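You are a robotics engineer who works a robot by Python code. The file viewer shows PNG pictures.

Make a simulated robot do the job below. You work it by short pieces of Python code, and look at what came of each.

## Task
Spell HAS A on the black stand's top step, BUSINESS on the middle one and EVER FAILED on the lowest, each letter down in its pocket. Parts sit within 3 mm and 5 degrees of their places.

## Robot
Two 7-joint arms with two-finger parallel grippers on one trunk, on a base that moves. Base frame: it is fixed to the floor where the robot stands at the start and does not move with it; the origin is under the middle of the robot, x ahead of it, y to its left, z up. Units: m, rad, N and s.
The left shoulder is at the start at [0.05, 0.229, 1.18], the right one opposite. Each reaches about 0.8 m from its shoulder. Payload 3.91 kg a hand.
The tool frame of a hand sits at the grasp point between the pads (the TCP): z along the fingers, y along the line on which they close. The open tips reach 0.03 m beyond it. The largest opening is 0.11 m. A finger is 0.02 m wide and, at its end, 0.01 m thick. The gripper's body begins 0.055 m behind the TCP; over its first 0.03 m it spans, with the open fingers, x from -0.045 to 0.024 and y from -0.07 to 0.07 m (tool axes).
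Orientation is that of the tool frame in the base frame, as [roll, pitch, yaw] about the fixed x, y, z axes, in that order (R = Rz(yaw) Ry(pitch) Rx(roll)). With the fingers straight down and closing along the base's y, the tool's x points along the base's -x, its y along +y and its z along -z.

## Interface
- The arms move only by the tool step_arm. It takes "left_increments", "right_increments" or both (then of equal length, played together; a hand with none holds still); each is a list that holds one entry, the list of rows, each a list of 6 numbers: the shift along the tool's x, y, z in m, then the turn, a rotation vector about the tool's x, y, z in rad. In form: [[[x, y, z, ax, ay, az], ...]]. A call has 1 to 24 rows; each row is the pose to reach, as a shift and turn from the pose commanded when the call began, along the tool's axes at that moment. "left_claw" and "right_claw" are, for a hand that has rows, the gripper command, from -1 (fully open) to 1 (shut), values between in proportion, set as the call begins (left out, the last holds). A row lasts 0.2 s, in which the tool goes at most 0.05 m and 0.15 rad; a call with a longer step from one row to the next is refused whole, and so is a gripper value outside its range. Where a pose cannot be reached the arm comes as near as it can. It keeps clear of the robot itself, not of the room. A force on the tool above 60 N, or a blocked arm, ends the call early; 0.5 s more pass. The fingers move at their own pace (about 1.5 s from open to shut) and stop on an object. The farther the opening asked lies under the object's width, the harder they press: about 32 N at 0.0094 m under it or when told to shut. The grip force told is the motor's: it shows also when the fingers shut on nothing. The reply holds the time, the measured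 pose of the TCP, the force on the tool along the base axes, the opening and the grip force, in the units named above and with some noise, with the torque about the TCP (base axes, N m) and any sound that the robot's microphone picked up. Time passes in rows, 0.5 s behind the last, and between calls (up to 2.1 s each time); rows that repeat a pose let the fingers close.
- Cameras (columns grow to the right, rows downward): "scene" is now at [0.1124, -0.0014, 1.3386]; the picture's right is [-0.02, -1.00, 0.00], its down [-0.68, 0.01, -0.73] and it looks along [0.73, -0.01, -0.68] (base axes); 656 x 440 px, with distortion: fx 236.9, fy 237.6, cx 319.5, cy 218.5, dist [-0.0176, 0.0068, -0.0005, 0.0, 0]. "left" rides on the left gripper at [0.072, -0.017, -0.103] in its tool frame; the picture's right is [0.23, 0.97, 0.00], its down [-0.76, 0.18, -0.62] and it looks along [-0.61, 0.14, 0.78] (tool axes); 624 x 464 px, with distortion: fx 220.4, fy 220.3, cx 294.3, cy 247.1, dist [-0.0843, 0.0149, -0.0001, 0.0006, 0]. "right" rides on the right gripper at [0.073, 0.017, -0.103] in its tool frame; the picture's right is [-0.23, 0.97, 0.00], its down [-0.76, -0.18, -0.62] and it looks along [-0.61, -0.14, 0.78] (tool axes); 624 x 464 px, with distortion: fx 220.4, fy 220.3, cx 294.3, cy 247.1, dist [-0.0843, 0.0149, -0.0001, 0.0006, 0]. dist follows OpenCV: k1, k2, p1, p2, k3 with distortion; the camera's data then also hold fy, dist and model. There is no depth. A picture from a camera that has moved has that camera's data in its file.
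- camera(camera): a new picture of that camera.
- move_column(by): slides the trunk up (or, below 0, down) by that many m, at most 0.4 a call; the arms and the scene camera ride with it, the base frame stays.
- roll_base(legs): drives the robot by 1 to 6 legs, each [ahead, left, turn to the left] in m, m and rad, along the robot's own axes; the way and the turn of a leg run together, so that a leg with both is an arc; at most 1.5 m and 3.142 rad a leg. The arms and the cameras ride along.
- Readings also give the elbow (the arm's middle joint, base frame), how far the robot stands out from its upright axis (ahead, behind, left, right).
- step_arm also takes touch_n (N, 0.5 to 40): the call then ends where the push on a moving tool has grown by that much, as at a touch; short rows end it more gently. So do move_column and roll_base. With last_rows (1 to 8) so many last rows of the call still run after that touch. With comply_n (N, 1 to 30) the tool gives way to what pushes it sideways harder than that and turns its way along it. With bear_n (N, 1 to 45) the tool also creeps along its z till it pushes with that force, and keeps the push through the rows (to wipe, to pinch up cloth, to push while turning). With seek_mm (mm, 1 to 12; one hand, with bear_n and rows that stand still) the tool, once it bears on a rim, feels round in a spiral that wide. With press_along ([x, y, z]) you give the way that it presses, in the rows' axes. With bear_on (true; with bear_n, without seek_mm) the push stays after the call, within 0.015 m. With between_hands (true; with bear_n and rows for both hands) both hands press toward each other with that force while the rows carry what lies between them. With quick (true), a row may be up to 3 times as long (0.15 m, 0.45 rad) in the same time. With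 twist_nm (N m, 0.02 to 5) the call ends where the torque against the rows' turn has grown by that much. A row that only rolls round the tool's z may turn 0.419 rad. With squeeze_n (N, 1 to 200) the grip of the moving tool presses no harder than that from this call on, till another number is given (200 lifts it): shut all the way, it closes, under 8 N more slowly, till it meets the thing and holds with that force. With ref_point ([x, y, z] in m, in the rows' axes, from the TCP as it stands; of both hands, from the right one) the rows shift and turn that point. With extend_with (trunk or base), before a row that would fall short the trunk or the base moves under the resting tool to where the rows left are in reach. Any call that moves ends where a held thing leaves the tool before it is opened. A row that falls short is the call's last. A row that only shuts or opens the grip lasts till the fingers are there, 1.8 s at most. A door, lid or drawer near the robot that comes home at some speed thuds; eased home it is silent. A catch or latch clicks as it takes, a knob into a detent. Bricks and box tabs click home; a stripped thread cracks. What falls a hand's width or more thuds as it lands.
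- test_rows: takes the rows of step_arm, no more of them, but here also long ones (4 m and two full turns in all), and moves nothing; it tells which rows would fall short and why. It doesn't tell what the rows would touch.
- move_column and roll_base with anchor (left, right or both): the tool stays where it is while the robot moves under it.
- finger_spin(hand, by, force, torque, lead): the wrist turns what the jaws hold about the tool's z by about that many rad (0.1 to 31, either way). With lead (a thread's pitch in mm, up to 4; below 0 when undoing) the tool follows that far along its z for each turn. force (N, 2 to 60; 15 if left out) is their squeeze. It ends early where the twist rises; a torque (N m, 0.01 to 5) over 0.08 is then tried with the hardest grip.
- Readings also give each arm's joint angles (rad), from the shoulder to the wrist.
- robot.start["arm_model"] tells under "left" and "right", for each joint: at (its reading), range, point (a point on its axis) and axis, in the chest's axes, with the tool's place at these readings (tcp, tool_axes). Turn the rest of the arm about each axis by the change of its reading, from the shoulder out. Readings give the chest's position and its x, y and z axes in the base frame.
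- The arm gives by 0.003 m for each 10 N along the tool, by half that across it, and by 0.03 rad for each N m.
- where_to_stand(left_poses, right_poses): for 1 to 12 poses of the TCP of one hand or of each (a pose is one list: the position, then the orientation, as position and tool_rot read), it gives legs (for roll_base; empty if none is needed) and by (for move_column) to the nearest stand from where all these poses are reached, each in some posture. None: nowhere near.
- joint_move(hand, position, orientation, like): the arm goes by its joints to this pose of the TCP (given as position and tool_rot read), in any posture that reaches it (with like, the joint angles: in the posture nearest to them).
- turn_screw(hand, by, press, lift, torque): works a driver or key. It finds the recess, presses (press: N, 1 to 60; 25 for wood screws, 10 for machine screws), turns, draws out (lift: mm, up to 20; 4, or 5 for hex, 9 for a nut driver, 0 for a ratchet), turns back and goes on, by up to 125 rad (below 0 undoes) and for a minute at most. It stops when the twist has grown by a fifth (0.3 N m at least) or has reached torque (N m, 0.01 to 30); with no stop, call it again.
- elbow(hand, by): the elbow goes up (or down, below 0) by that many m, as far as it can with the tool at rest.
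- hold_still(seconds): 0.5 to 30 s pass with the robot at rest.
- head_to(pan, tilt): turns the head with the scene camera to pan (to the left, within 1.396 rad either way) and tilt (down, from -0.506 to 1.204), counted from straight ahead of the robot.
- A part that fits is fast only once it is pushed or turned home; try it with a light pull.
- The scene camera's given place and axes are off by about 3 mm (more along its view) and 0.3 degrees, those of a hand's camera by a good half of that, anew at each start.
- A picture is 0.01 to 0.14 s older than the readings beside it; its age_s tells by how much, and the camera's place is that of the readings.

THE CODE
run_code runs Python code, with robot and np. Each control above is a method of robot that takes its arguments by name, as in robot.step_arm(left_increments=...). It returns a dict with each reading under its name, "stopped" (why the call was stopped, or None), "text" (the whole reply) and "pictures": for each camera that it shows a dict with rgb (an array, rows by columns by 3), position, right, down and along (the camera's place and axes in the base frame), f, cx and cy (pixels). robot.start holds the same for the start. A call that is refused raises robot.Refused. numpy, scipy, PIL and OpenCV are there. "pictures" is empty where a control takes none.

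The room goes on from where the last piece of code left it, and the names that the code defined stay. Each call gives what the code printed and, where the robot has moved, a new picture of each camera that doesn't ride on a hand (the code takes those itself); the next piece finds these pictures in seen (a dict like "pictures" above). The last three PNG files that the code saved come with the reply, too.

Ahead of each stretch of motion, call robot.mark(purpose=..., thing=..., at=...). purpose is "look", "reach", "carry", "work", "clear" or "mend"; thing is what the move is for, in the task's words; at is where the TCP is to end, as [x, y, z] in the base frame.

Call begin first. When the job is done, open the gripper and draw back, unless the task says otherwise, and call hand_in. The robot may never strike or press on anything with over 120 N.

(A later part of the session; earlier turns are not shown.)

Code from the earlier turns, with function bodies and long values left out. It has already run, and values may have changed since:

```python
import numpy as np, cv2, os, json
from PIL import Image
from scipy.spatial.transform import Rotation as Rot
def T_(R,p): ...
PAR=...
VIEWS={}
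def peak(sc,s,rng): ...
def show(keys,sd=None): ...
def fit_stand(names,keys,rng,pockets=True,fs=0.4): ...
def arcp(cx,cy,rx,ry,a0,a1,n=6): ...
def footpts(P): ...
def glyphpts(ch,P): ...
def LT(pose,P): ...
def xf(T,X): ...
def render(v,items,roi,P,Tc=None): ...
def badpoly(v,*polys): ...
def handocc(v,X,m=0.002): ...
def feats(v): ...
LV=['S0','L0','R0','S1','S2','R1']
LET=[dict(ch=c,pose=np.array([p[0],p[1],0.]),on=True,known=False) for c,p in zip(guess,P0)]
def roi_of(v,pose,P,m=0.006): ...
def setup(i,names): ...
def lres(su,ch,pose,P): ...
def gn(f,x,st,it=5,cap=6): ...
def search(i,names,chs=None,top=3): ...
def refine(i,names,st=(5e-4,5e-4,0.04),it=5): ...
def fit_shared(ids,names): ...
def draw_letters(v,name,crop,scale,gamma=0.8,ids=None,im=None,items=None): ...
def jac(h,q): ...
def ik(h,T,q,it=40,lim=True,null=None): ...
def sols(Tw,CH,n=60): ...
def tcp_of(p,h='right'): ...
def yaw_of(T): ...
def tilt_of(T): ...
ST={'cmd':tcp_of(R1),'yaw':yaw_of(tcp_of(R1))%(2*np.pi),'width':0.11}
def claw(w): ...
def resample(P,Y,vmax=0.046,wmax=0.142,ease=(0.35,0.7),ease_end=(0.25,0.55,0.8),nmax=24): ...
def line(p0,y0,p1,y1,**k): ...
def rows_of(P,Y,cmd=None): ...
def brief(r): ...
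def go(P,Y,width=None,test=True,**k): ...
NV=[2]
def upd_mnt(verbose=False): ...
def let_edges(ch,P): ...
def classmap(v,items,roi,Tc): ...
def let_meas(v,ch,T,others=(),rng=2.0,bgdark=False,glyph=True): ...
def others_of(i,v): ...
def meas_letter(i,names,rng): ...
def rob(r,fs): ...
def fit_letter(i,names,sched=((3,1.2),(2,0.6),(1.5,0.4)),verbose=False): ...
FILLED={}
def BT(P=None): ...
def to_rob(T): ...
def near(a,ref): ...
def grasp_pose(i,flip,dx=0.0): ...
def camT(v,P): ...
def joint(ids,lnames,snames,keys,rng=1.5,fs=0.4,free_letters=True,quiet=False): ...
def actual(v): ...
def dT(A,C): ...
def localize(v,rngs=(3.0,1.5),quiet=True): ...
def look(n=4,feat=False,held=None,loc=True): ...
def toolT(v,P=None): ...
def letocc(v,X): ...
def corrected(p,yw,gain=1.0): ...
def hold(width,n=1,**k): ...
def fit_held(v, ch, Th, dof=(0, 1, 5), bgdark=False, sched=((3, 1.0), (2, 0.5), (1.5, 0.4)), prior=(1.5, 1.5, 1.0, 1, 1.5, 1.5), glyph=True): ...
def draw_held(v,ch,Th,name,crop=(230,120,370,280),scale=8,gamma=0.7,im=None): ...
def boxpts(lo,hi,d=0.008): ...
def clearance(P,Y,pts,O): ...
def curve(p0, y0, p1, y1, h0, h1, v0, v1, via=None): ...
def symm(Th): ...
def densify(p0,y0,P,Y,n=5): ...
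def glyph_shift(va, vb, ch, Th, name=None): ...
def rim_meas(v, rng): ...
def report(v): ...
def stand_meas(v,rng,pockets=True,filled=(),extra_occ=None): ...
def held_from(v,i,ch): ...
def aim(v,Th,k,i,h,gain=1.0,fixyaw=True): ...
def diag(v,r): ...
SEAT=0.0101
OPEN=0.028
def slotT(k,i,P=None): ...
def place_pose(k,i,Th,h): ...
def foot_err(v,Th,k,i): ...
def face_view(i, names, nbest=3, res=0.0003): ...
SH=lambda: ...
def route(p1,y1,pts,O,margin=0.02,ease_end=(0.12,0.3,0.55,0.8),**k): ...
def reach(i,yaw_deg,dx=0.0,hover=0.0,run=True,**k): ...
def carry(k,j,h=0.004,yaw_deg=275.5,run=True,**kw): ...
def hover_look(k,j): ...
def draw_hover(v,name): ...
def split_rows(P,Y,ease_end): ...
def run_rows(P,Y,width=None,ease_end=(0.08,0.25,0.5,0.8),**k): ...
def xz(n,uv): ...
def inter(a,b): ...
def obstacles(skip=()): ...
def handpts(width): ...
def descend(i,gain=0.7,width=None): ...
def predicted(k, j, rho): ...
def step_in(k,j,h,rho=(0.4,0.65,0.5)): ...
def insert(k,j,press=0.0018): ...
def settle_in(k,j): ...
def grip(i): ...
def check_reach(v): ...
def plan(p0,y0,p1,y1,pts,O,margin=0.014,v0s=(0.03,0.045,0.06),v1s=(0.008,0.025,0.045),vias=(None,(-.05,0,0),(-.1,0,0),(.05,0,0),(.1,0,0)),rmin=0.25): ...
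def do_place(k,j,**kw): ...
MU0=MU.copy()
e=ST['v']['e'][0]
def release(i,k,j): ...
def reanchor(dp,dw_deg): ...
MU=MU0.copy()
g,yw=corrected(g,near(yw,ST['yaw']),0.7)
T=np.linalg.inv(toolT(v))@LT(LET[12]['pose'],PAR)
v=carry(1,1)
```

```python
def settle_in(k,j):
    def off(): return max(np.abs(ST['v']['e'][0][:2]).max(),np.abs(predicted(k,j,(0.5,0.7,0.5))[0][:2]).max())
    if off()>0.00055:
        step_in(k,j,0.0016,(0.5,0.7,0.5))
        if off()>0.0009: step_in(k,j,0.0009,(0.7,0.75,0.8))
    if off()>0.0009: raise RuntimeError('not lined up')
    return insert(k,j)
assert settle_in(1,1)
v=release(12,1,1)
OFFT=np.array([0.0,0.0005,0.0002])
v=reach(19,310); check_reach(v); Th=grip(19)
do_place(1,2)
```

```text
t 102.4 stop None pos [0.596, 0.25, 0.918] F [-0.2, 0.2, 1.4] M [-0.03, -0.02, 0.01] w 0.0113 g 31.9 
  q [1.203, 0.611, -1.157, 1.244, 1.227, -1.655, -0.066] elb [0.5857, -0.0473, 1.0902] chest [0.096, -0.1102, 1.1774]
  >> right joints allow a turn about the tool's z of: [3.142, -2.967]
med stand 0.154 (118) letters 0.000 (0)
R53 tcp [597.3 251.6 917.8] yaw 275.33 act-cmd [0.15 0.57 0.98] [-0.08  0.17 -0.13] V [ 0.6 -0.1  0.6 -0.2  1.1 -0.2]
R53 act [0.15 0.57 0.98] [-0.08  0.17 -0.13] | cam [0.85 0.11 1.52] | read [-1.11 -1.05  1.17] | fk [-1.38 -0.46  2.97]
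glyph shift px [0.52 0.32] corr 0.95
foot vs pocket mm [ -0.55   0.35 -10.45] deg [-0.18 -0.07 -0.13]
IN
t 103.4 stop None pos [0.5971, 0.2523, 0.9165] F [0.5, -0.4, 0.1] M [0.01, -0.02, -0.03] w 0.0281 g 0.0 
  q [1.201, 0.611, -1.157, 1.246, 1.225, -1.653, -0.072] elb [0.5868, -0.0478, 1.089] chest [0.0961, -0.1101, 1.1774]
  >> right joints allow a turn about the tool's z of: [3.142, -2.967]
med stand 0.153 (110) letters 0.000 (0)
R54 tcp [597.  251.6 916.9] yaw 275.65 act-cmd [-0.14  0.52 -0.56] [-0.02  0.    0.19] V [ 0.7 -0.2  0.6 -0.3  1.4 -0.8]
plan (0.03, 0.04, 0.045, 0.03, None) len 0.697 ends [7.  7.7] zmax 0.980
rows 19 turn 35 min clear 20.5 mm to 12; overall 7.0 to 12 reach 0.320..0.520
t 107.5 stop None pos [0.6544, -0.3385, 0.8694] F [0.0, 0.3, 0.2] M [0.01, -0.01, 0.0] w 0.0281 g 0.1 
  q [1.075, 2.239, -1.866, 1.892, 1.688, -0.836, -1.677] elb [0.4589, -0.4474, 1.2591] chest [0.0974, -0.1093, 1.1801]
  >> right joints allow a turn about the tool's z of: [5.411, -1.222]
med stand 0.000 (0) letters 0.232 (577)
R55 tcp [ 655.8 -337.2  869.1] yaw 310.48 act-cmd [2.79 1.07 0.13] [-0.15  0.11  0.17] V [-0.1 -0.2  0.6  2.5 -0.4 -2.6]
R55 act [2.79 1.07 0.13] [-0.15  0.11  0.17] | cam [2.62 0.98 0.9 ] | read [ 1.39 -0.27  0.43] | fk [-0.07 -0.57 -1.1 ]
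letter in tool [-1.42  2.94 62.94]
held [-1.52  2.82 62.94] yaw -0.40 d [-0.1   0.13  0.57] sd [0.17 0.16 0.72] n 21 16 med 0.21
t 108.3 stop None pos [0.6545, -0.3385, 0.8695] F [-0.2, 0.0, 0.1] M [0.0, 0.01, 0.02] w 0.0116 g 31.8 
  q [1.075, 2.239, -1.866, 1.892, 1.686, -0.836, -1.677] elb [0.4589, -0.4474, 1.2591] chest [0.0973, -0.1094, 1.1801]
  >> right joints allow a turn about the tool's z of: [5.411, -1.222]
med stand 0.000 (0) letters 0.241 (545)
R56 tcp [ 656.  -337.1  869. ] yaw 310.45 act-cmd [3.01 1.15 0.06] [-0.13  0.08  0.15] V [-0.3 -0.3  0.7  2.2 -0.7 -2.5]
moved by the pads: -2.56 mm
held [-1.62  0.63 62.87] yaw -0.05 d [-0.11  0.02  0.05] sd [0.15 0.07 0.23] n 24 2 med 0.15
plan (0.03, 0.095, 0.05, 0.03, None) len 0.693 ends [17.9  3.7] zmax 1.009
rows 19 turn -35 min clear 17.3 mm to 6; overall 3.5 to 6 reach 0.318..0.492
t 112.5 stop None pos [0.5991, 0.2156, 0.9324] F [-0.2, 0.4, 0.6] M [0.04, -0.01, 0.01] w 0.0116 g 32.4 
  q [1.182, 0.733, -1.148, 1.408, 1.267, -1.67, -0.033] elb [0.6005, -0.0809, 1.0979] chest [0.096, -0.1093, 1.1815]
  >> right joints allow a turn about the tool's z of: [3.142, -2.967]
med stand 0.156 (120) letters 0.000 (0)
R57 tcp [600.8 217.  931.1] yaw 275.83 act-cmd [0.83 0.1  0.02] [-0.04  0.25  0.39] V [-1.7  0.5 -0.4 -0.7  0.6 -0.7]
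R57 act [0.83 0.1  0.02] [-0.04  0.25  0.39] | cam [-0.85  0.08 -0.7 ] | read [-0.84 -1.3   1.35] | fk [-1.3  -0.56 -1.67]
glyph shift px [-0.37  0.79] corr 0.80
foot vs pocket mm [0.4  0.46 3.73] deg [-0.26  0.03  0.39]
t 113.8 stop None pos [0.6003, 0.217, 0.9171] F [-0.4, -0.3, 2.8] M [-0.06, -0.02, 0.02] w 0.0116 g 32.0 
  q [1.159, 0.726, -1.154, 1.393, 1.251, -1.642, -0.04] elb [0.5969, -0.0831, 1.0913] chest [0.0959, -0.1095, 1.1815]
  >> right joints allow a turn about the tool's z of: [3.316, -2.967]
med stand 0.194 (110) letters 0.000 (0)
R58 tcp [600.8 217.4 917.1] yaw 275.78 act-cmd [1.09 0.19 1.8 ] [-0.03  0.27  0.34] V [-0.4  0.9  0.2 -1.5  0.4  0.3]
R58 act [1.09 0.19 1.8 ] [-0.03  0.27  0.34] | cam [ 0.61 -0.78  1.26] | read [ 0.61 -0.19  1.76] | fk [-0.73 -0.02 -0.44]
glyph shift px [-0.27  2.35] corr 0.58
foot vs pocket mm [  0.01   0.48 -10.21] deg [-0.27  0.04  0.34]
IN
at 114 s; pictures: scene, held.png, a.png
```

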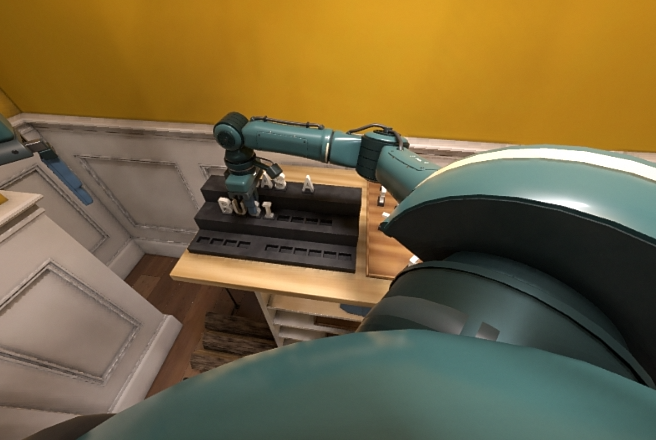

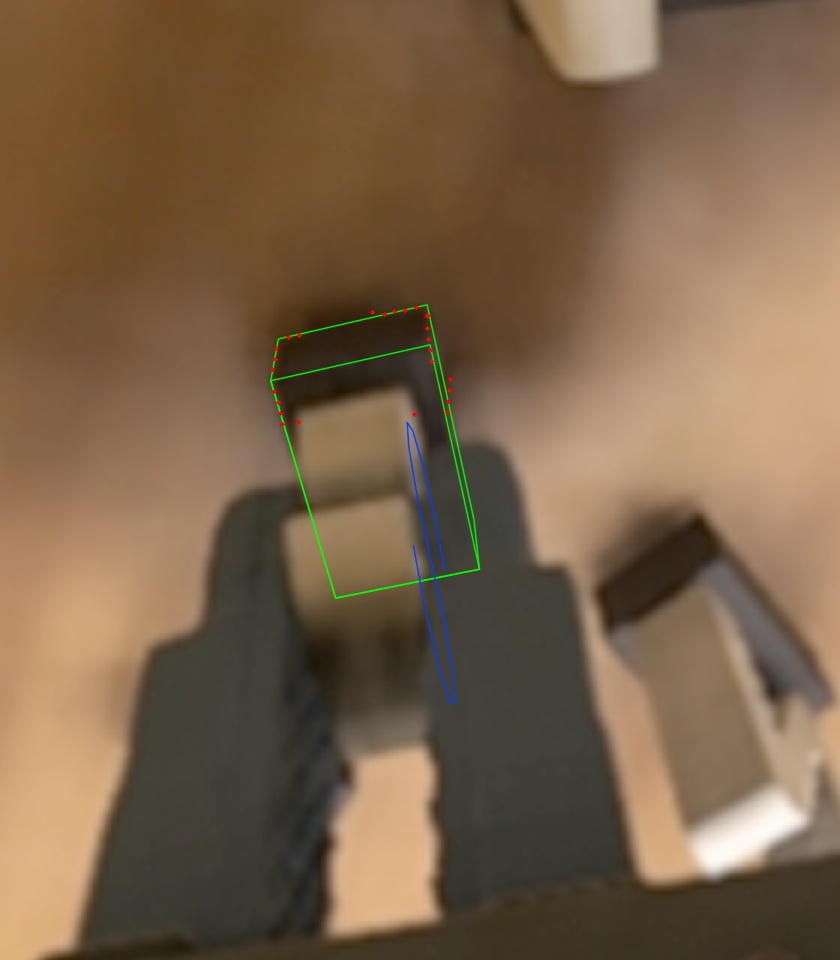

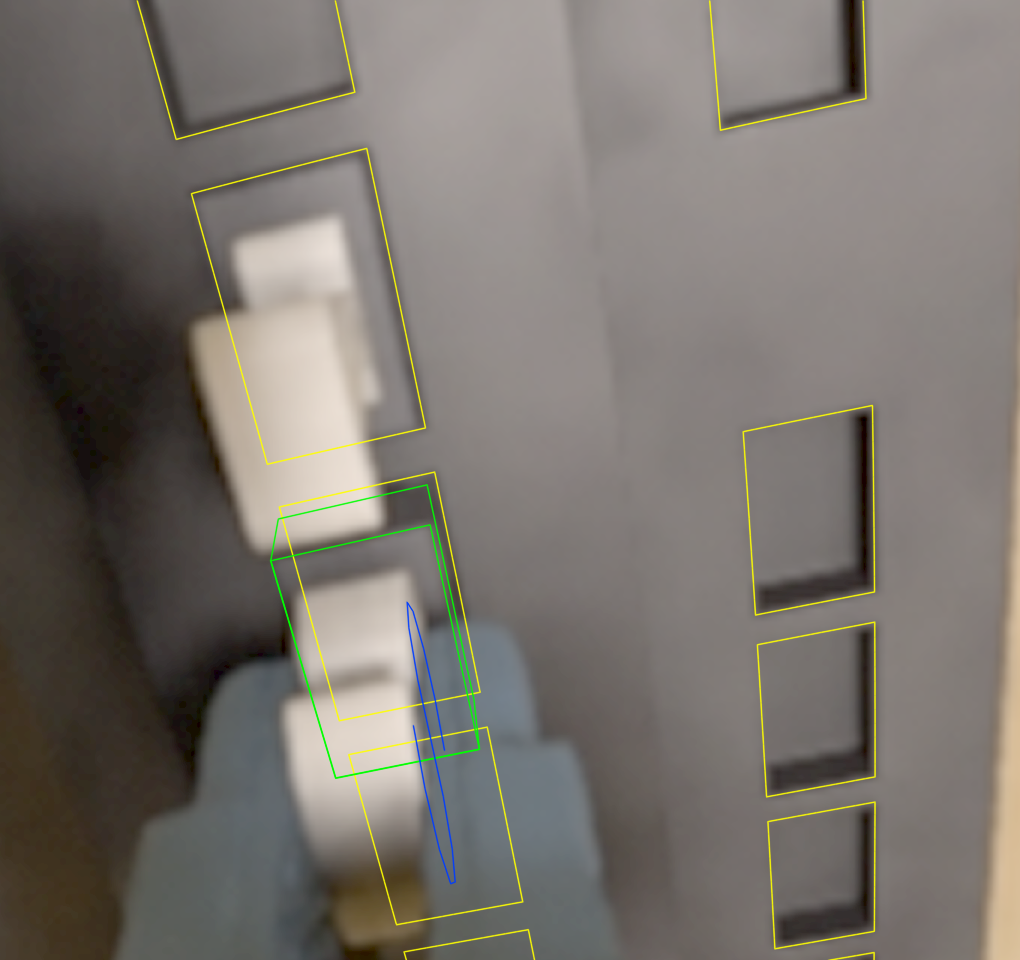

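```python
v=release(19,1,2)
reanchor(np.array([0.0004,0,0]),[0,0,0.12])
v=reach(21,159); check_reach(v); Th=grip(21)
do_place(1,4)
```

```text
t 114.5 stop None pos [0.6001, 0.2169, 0.9169] F [0.6, -0.2, 0.2] M [-0.01, -0.01, 0.01] w 0.0281 g 0.0 
  q [1.159, 0.728, -1.155, 1.395, 1.251, -1.644, -0.038] elb [0.5969, -0.0831, 1.0913] chest [0.096, -0.1093, 1.1814]
  >> right joints allow a turn about the tool's z of: [3.316, -2.967]
med stand 0.163 (108) letters 0.000 (0)
R59 tcp [600.6 217.4 916.8] yaw 275.80 act-cmd [ 0.93  0.2  -0.02] [-0.06  0.23  0.36] V [-0.4  0.9  0.3 -1.4  0.5  0.1]
plan (0.03, 0.04, 0.045, 0.012, None) len 0.648 ends [7.3 6.9] zmax 0.977
rows 20 turn -117 min clear 17.3 mm to 6; overall 6.9 to 21 reach 0.283..0.494
t 118.8 stop None pos [0.5962, -0.3343, 0.8699] F [0.1, -0.1, -0.4] M [0.01, 0.03, 0.0] w 0.0281 g 0.1 
  q [0.963, 2.335, -1.901, 2.103, 1.581, -0.702, 1.105] elb [0.4395, -0.4474, 1.2885] chest [0.0968, -0.109, 1.1798]
  >> right joints allow a turn about the tool's z of: [1.92, -4.014]
med stand 0.000 (0) letters 0.183 (553)
R60 tcp [ 595.6 -332.8  869.8] yaw 158.30 act-cmd [-1.51  0.39  0.87] [-0.13 -0.   -0.15] V [-0.4 -0.6  0.2  0.1 -0.   1.1]
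R60 act [-1.51  0.39  0.87] [-0.13 -0.   -0.15] | cam [-0.96  0.48  1.43] | read [-0.89 -1.1   0.93] | fk [-2.29 -1.06  0.28]
letter in tool [-1.31  1.44 63.67]
held [-1.39  1.44 63.67] yaw -0.70 d [-0.09 -0.01  0.55] sd [0.11 0.09 0.4 ] n 29 47 med 0.14
t 119.6 stop None pos [0.596, -0.3342, 0.8698] F [-1.2, -0.3, -0.1] M [-0.04, -0.03, -0.04] w 0.0117 g 31.8 
  q [0.963, 2.335, -1.901, 2.103, 1.581, -0.702, 1.107] elb [0.4395, -0.4474, 1.2885] chest [0.0968, -0.1091, 1.1798]
  >> right joints allow a turn about the tool's z of: [1.92, -4.014]
med stand 0.000 (0) letters 0.195 (479)
R61 tcp [ 595.4 -332.8  869.6] yaw 158.32 act-cmd [-1.66  0.42  0.68] [-0.12 -0.   -0.14] V [-0.4 -0.7  0.3  0.1  0.1  1.1]
moved by the pads: -0.81 mm
held [-1.65  0.7  63.48] yaw 0.05 d [-0.2  -0.05 -0.05] sd [0.11 0.07 0.23] n 31 17 med 0.13
plan (0.03, 0.065, 0.015, 0.012, None) len 0.549 ends [38.5  3.7] zmax 0.962
rows 19 turn 117 min clear 20.2 mm to 18; overall 4.1 to step1 reach 0.283..0.436
t 123.9 stop None pos [0.6082, 0.1391, 0.9321] F [-0.2, -0.4, 0.0] M [-0.01, 0.03, 0.02] w 0.0117 g 32.3 
  q [1.044, 0.967, -1.035, 1.688, 1.295, -1.691, -0.002] elb [0.6151, -0.1609, 1.0941] chest [0.0963, -0.108, 1.178]
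  >> right joints allow a turn about the tool's z of: [3.142, -2.967]
med stand 0.143 (136) letters 0.000 (0)
R62 tcp [608.2 139.9 931.7] yaw 275.59 act-cmd [0.78 0.66 0.08] [-0.07  0.14  0.05] V [-0.8  0.3  1.3 -0.9  1.6  0.2]
R62 act [0.78 0.66 0.08] [-0.07  0.14  0.05] | cam [ 0.04 -0.41  0.85] | read [ 0.73 -0.16  0.44] | fk [-1.21 -0.42  1.11]
glyph shift px [ 0.43 -0.16] corr 0.94
foot vs pocket mm [-0.13  0.58  3.78] deg [-0.15 -0.1   0.05]
t 124.4 stop None pos [0.6055, 0.139, 0.9321] F [0.3, -0.4, -0.5] M [-0.02, 0.01, 0.0] w 0.0117 g 31.8 
  q [1.042, 0.967, -1.035, 1.689, 1.293, -1.689, 0.0] elb [0.616, -0.1598, 1.0918] chest [0.0963, -0.108, 1.178]
  >> right joints allow a turn about the tool's z of: [3.142, -2.967]
med stand 0.154 (141) letters 0.000 (0)
R63 tcp [607.6 139.9 930.3] yaw 275.57 act-cmd [0.3  0.71 0.95] [-0.06  0.24  0.03] V [-1.   1.   0.6 -1.   1.1  0.7]
R63 act [0.3  0.71 0.95] [-0.06  0.24  0.03] | cam [-0.75 -0.49  0.73] | read [-1.76 -0.15  2.73] | fk [-1.19 -0.3   2.63]
glyph shift px [ 0.39 -0.12] corr 0.95
foot vs pocket mm [-0.16 -0.21  2.37] deg [-0.24 -0.08  0.03]
t 125.7 stop None pos [0.6074, 0.1382, 0.9187] F [-1.0, -1.1, 6.5] M [-0.05, -0.04, 0.03] w 0.0117 g 32.0 
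  q [1.019, 0.963, -1.044, 1.677, 1.276, -1.66, -0.007] elb [0.6164, -0.1601, 1.0855] chest [0.0958, -0.1084, 1.1782]
  >> right joints allow a turn about the tool's z of: [3.142, -2.967]
med stand 0.148 (140) letters 0.000 (0)
R64 tcp [608.2 140.  917.8] yaw 275.59 act-cmd [0.66 0.96 2.48] [-0.08  0.12  0.05] V [-0.   0.   1.9 -0.5  1.7  0.3]
R64 act [0.66 0.96 2.48] [-0.08  0.12  0.05] | cam [ 0.72 -0.31  3.93] | read [-0.16 -0.88  3.4 ] | fk [-0.85 -0.14  3.01]
glyph shift px [ 0.36 -0.06] corr 0.95
foot vs pocket mm [ -0.24   0.59 -10.18] deg [-0.13 -0.12  0.05]
IN
at 126 s; pictures: scene, held.png, a.png
```

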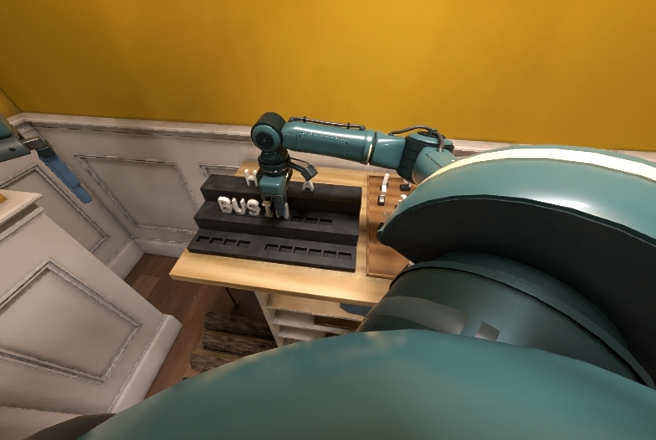

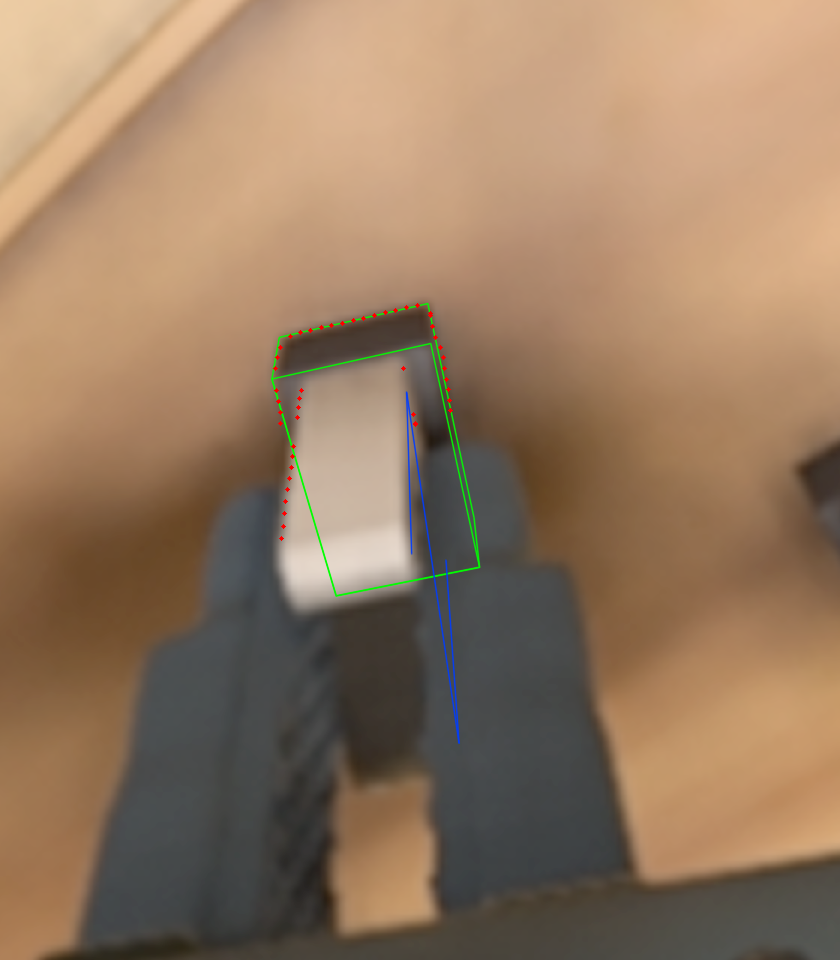

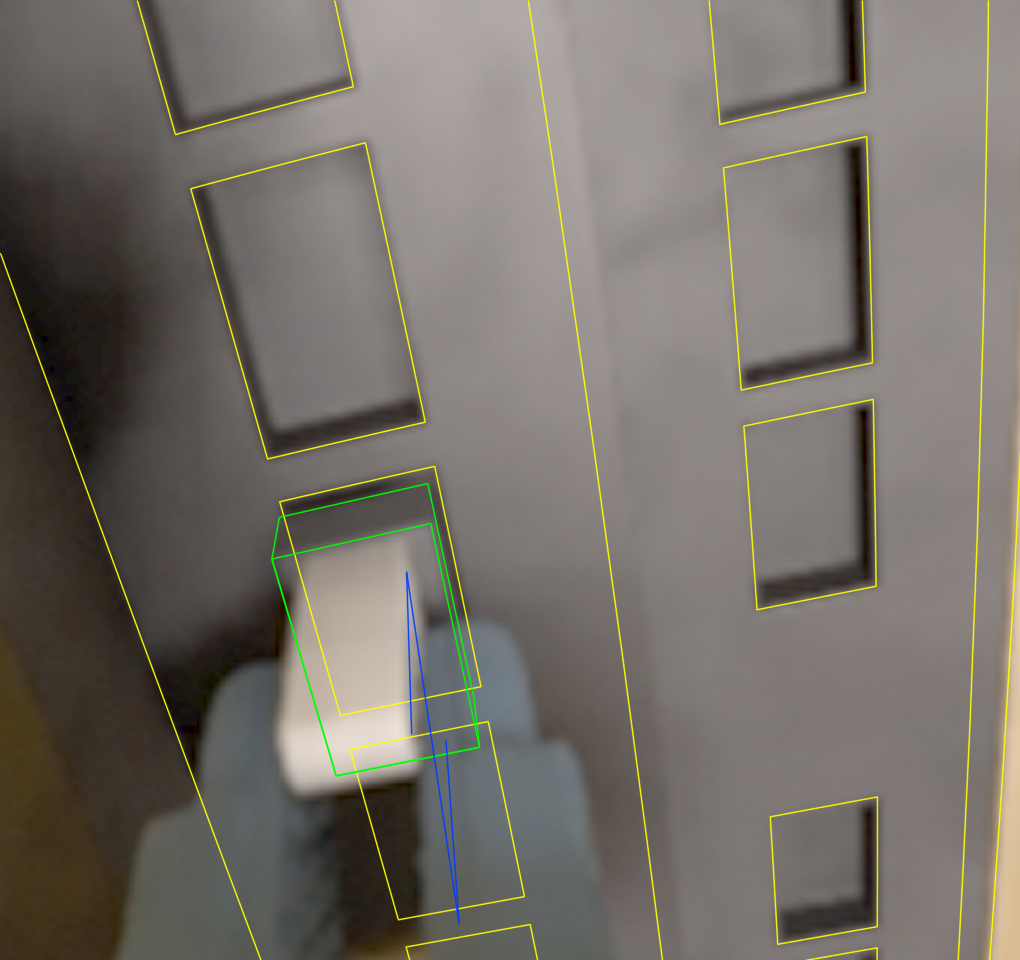

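```python
def insert(k,j,press=0.0013):
    e,S=predicted(k,j,(0.7,0.8,0.6)); c=ST['cmd'][:3,3].copy(); lat=S@np.array([-e[0],-e[1]-0.0001,0]); h=e[2]
    zs=[min(h,0.0008)-h] if (h>0.0015 or np.linalg.norm(lat)>0.00025) else []
    zs+=[-h-d for d in (0.0015,0.0055,0.0095,SEAT+press)]
    P=np.array([c+lat+[0,0,z] for z in zs]); r=go(P,np.full(len(P),ST['yaw']),touch_n=8,test=False)
    v2=hover_look(k,j); ok=v2['e'][0][2]<-0.0092 and not r['stopped']
    print('IN' if ok else 'NOT IN'); return ok
def settle_in(k,j):
    def off(): return max(np.abs(ST['v']['e'][0][:2]).max(),np.abs(predicted(k,j,(0.5,0.7,0.5))[0][:2]).max())
    if off()>0.0007:
        step_in(k,j,0.0016,(0.5,0.7,0.5))
        if off()>0.0009: step_in(k,j,0.0009,(0.7,0.75,0.8))
    if off()>0.0009: raise RuntimeError('not lined up')
    return insert(k,j)
MU=np.array([0.0003,0.0004,0.0003]); OFFS=MU.copy()
v=release(21,1,4)
v=reach(18,181,dx=-0.002); check_reach(v); Th=grip(18)
do_place(1,5)
```

```text
t 126.3 stop None pos [0.6071, 0.1397, 0.9179] F [0.7, -0.2, -0.1] M [0.04, 0.02, 0.0] w 0.0274 g 0.0 
  q [1.018, 0.963, -1.044, 1.679, 1.274, -1.658, -0.005] elb [0.6164, -0.1601, 1.0855] chest [0.0964, -0.1079, 1.1779]
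  >> right joints allow a turn about the tool's z of: [3.142, -2.967]
med stand 0.157 (132) letters 0.000 (0)
R65 tcp [607.8 140.3 916.2] yaw 275.58 act-cmd [ 0.25  1.22 -1.31] [-0.03 -0.03  0.04] V [-1.4  1.   0.6 -0.7  0.1 -0.1]
plan (0.03, 0.04, 0.045, 0.012, None) len 0.519 ends [7.3 6.9] zmax 0.975
rows 17 turn -95 min clear 17.2 mm to 21; overall 6.9 to 18 reach 0.324..0.438
t 130.1 stop None pos [0.6502, -0.2804, 0.8687] F [0.4, 0.7, -0.3] M [-0.02, -0.02, 0.01] w 0.0274 g 0.0 
  q [0.784, 2.131, -1.662, 1.988, 1.688, -0.714, 0.813] elb [0.5032, -0.4111, 1.288] chest [0.0968, -0.109, 1.1809]
  >> right joints allow a turn about the tool's z of: [2.967, -3.84]
med stand 0.822 (4) letters 0.202 (644)
R66 tcp [ 649.8 -278.4  868.8] yaw 180.62 act-cmd [-1.84  0.99 -0.13] [-0.1   0.01  0.15] V [ 0.   1.2  0.2 -0.8 -0.3 -0.2]
R66 act [-1.84  0.99 -0.13] [-0.1   0.01  0.15] | cam [-2.92  1.24 -0.82] | read [-1.41 -0.97 -0.27] | fk [-2.23 -0.63 -1.77]
letter in tool [ 0.15  0.25 62.67]
held [ 0.    0.2  62.67] yaw -0.68 d [-0.15  0.05  0.83] sd [0.11 0.08 0.39] n 33 58 med 0.14
t 130.8 stop None pos [0.6502, -0.2805, 0.8686] F [0.1, -0.6, 0.4] M [0.02, -0.01, -0.02] w 0.0116 g 31.6 
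  q [0.784, 2.131, -1.662, 1.988, 1.688, -0.712, 0.813] elb [0.5032, -0.4111, 1.288] chest [0.0968, -0.1091, 1.1809]
  >> right joints allow a turn about the tool's z of: [2.967, -3.84]
med stand 0.931 (3) letters 0.189 (552)
R67 tcp [ 649.8 -278.6  868.6] yaw 180.63 act-cmd [-1.8   0.85 -0.33] [-0.09  0.02  0.15] V [-0.   1.1  0.2 -0.5 -0.2 -0.2]
moved by the pads: 0.27 mm
held [-0.01  0.58 62.46] yaw -0.13 d [-0.19  0.07  0.13] sd [0.11 0.07 0.23] n 32 8 med 0.10
plan (0.03, 0.04, 0.015, 0.012, (-0.05, 0, 0)) len 0.459 ends [57.8  3.7] zmax 0.956
rows 17 turn 95 min clear 21.0 mm to 21; overall 4.1 to step1 reach 0.290..0.412
t 134.5 stop None pos [0.6101, 0.1012, 0.9309] F [-0.1, 0.1, -0.4] M [-0.03, 0.01, -0.04] w 0.0116 g 31.9 
  q [0.949, 1.077, -0.96, 1.796, 1.312, -1.682, -0.007] elb [0.6206, -0.1946, 1.0948] chest [0.0963, -0.1083, 1.1788]
  >> right joints allow a turn about the tool's z of: [3.142, -2.967]
med stand 0.160 (135) letters 0.000 (0)
R68 tcp [611.5 102.7 930.4] yaw 275.46 act-cmd [ 0.83  0.67 -0.24] [-0.19  0.24  0.1 ] V [-0.6  0.6  1.2 -0.8  1.2  0.7]
R68 act [ 0.83  0.67 -0.24] [-0.19  0.24  0.1 ] | cam [ 0.2  -0.55  0.3 ] | read [-0.57 -0.88  0.25] | fk [-0.99 -0.75  1.01]
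glyph shift px [ 0.01 -0.09] corr 0.93
foot vs pocket mm [-0.04  0.27  3.47] deg [-0.26 -0.14  0.1 ]
t 136.0 stop None pos [0.6098, 0.103, 0.916] F [-0.3, 0.3, 0.2] M [-0.01, 0.01, 0.01] w 0.0116 g 32.4 
  q [0.925, 1.072, -0.97, 1.785, 1.292, -1.653, -0.01] elb [0.6192, -0.1959, 1.0882] chest [0.0963, -0.1083, 1.1788]
  >> right joints allow a turn about the tool's z of: [3.142, -2.967]
med stand 0.194 (138) letters 0.000 (0)
R69 tcp [611.3 103.5 916.5] yaw 275.41 act-cmd [0.85 1.47 0.92] [-0.21  0.25  0.05] V [-0.4  0.7  1.8 -0.9  2.2  0.3]
R69 act [0.85 1.47 0.92] [-0.21  0.25  0.05] | cam [ 0.48 -0.31  1.85] | read [-0.66  0.94  0.43] | fk [-0.42 -0.69  2.39]
glyph shift px [ 0.01 -0.02] corr 0.93
foot vs pocket mm [ -0.81   0.15 -10.46] deg [-0.27 -0.17  0.05]
IN
at 136 s; pictures: scene, held.png, a.png
```

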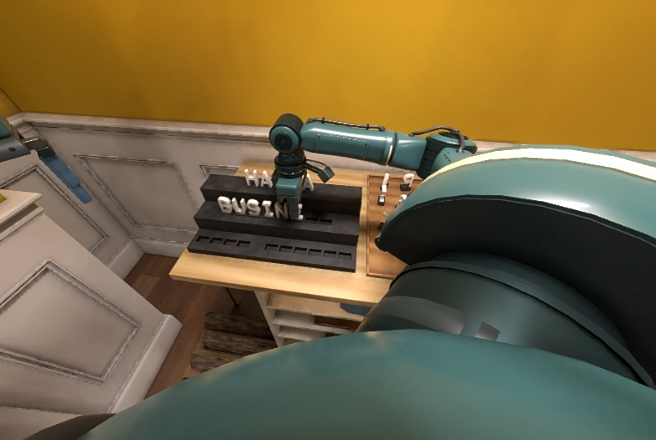

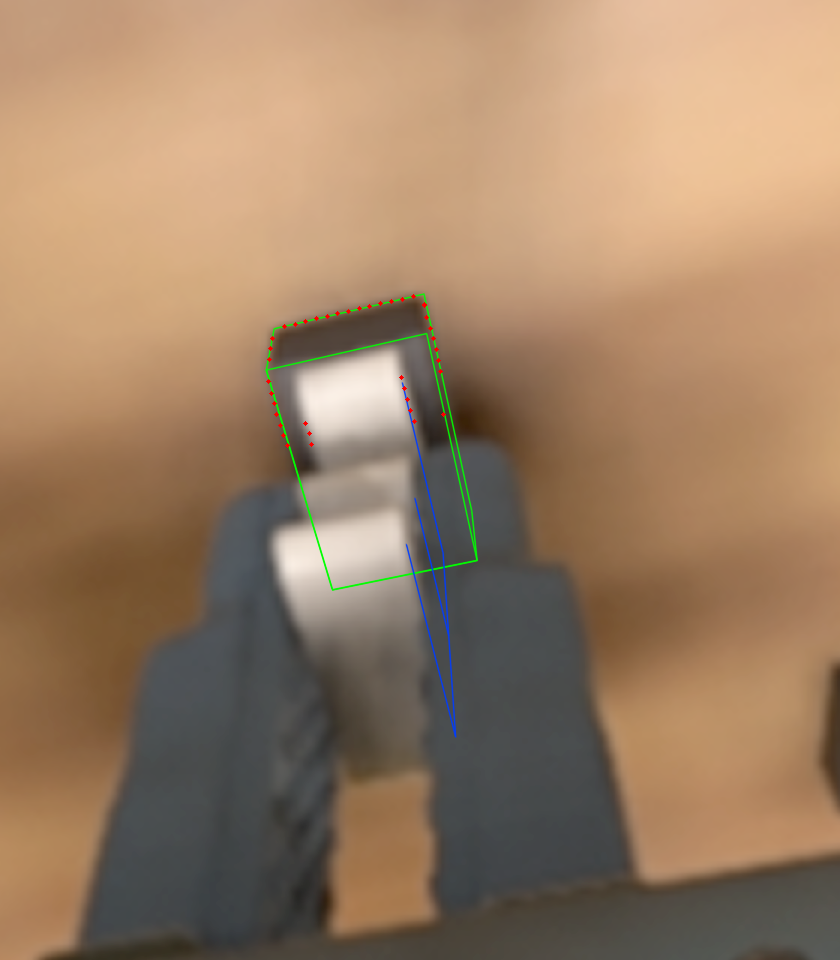

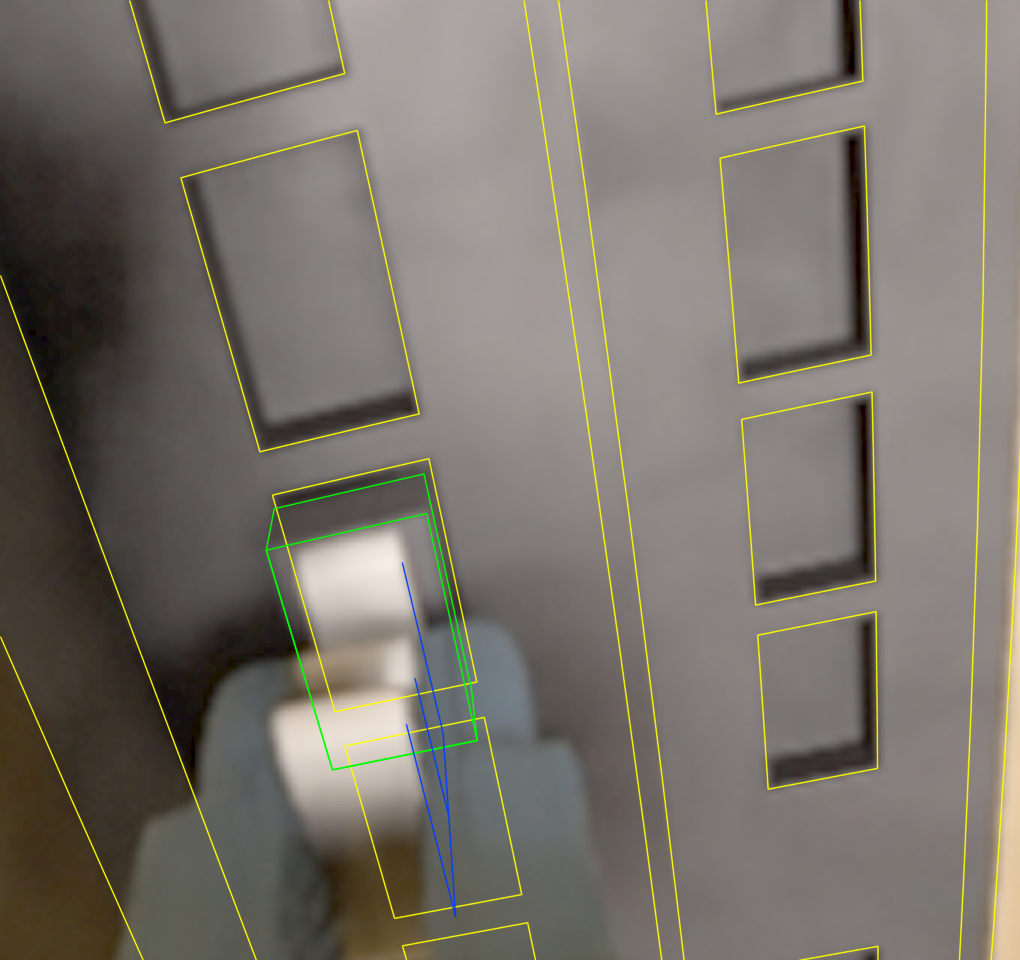

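```python
OFFT=np.array([-0.0005,0.0007,0.0002]); MU=np.array([0.0005,0.0006,0.0002]); OFFS=MU.copy()
v=release(18,1,5)
v=reach(9,394); check_reach(v); draw_letters(v,'b.png',(0,0,624,300),2.5,0.8); Th=grip(9)
do_place(1,6)
```

```text
t 136.8 stop None pos [0.6099, 0.1028, 0.916] F [0.1, 0.1, 0.1] M [0.01, -0.01, 0.0] w 0.0274 g 0.0 
  q [0.925, 1.072, -0.97, 1.785, 1.292, -1.651, -0.01] elb [0.6192, -0.1959, 1.0882] chest [0.0963, -0.1083, 1.1788]
  >> right joints allow a turn about the tool's z of: [3.142, -2.967]
med stand 0.185 (140) letters 0.000 (0)
R70 tcp [611.4 103.3 916.4] yaw 275.40 act-cmd [0.96 1.21 0.16] [-0.2   0.24  0.04] V [-0.5  0.6  1.8 -0.9  1.9  0.3]
plan (0.03, 0.04, 0.045, 0.05, (-0.05, 0, 0)) len 0.451 ends [7.8 7.8] zmax 0.981
rows 20 turn 119 min clear 22.6 mm to 18; overall 7.4 to 18 reach 0.362..0.469
t 141.4 stop None pos [0.7731, -0.1816, 0.8684] F [-0.2, 0.2, 0.7] M [-0.01, -0.02, -0.02] w 0.0274 g 0.1 
  q [0.726, 1.742, -1.278, 1.524, 1.752, -1.04, -2.95] elb [0.5766, -0.3529, 1.2094] chest [0.0963, -0.1083, 1.1788]
  >> right joints allow a turn about the tool's z of: [5.934, 0.0]
med stand 0.281 (18) letters 0.354 (740)
R71 tcp [ 773.6 -178.4  868.9] yaw 34.21 act-cmd [ 1.13  1.51 -0.07] [0.05 0.21 0.06] V [-1.5  1.4  0.3 -0.7  0.3  1.9]
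R71 act [ 1.13  1.51 -0.07] [0.05 0.21 0.06] | cam [ 2.87  0.65 -0.8 ] | read [ 0.61 -1.66 -0.57] | fk [-1.21 -1.3   0.55]
letter in tool [-1.64  0.58 62.73]
held [-1.84  0.85 62.73] yaw -0.45 d [-0.2  -0.27  0.51] sd [0.18 0.14 0.59] n 15 26 med 0.15
t 142.1 stop None pos [0.7731, -0.1816, 0.8683] F [0.0, -0.3, 0.4] M [-0.01, 0.04, -0.01] w 0.0119 g 31.9 
  q [0.726, 1.742, -1.278, 1.522, 1.752, -1.04, -2.95] elb [0.5766, -0.3529, 1.2094] chest [0.0963, -0.1084, 1.1788]
  >> right joints allow a turn about the tool's z of: [5.934, 0.0]
med stand 0.260 (18) letters 0.346 (710)
R72 tcp [ 773.6 -178.6  868.8] yaw 34.26 act-cmd [ 1.11  1.36 -0.2 ] [0.07 0.24 0.11] V [-1.4  1.4  0.2 -0.7  0.3  1.1]
moved by the pads: 0.15 mm
held [-1.8   0.65 62.6 ] yaw 0.00 d [-0.28  0.   -0.  ] sd [0.18 0.07 0.23] n 19 2 med 0.24
plan (0.03, 0.065, 0.015, 0.012, (-0.1, 0, 0)) len 0.402 ends [27.   3.8] zmax 0.962
rows 19 turn -119 min clear 19.8 mm to 18; overall 4.2 to step1 reach 0.327..0.469
t 146.4 stop None pos [0.6126, 0.0607, 0.9311] F [0.3, -0.5, 0.0] M [-0.02, -0.03, -0.01] w 0.0118 g 32.4 
  q [0.85, 1.213, -0.906, 1.906, 1.344, -1.628, -0.026] elb [0.6163, -0.239, 1.1095] chest [0.0966, -0.1092, 1.1807]
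  >> right joints allow a turn about the tool's z of: [2.967, -2.967]
med stand 0.127 (140) letters 0.000 (0)
R73 tcp [614.   62.1 930.7] yaw 275.77 act-cmd [-0.45  0.82 -0.19] [-0.11  0.13  0.28] V [-0.4  2.   0.3 -1.2  0.7 -0.3]
R73 act [-0.45  0.82 -0.19] [-0.11  0.13  0.28] | cam [-1.04 -1.   -1.24] | read [-1.83 -0.59  0.21] | fk [-2.52 -0.51 -1.7 ]
glyph shift px [-0.17  0.58] corr 0.80
foot vs pocket mm [-0.2  -1.09  3.61] deg [-0.14 -0.26  0.28]
t 147.2 stop None pos [0.6139, 0.0612, 0.9291] F [-0.9, -0.9, -0.4] M [0.01, -0.02, -0.01] w 0.0118 g 31.4 
  q [0.846, 1.211, -0.908, 1.901, 1.34, -1.623, -0.03] elb [0.6179, -0.2375, 1.1081] chest [0.0966, -0.1092, 1.1807]
  >> right joints allow a turn about the tool's z of: [2.967, -2.967]
med stand 0.149 (138) letters 0.000 (0)
R74 tcp [614.6  62.3 928.3] yaw 275.79 act-cmd [-0.46  0.99 -0.41] [-0.12  0.1   0.3 ] V [-0.5  1.5  1.1 -1.   0.6 -0.1]
R74 act [-0.46  0.99 -0.41] [-0.12  0.1   0.3 ] | cam [-1.14 -0.87 -0.53] | read [-1.16 -0.06  0.42] | fk [-2.44 -0.26 -2.05]
glyph shift px [-0.17  0.59] corr 0.80
foot vs pocket mm [-0.26 -0.43  1.18] deg [-0.11 -0.27  0.3 ]
t 148.3 stop None pos [0.6133, 0.0617, 0.9164] F [-0.8, 0.3, 0.7] M [0.03, 0.0, 0.04] w 0.0118 g 31.9 
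  q [0.824, 1.208, -0.918, 1.892, 1.323, -1.595, -0.033] elb [0.6157, -0.2399, 1.105] chest [0.0965, -0.1092, 1.1808]
  >> right joints allow a turn about the tool's z of: [2.967, -2.967]
med stand 0.148 (150) letters 0.000 (0)
R75 tcp [614.6  62.3 916.4] yaw 275.80 act-cmd [-0.57  1.19  0.52] [-0.1  -0.01  0.31] V [-0.4  0.8  1.9 -0.6  0.6  0.5]
R75 act [-0.57  1.19  0.52] [-0.1  -0.01  0.31] | cam [-1.11 -0.64  1.46] | read [-1.83  0.59  0.54] | fk [-2.15 -0.69 -1.05]
glyph shift px [-0.4   0.79] corr 0.78
foot vs pocket mm [ -0.33  -0.34 -10.72] deg [ 0.   -0.27  0.31]
IN
at 148 s; pictures: scene, b.png, held.png, a.png
```

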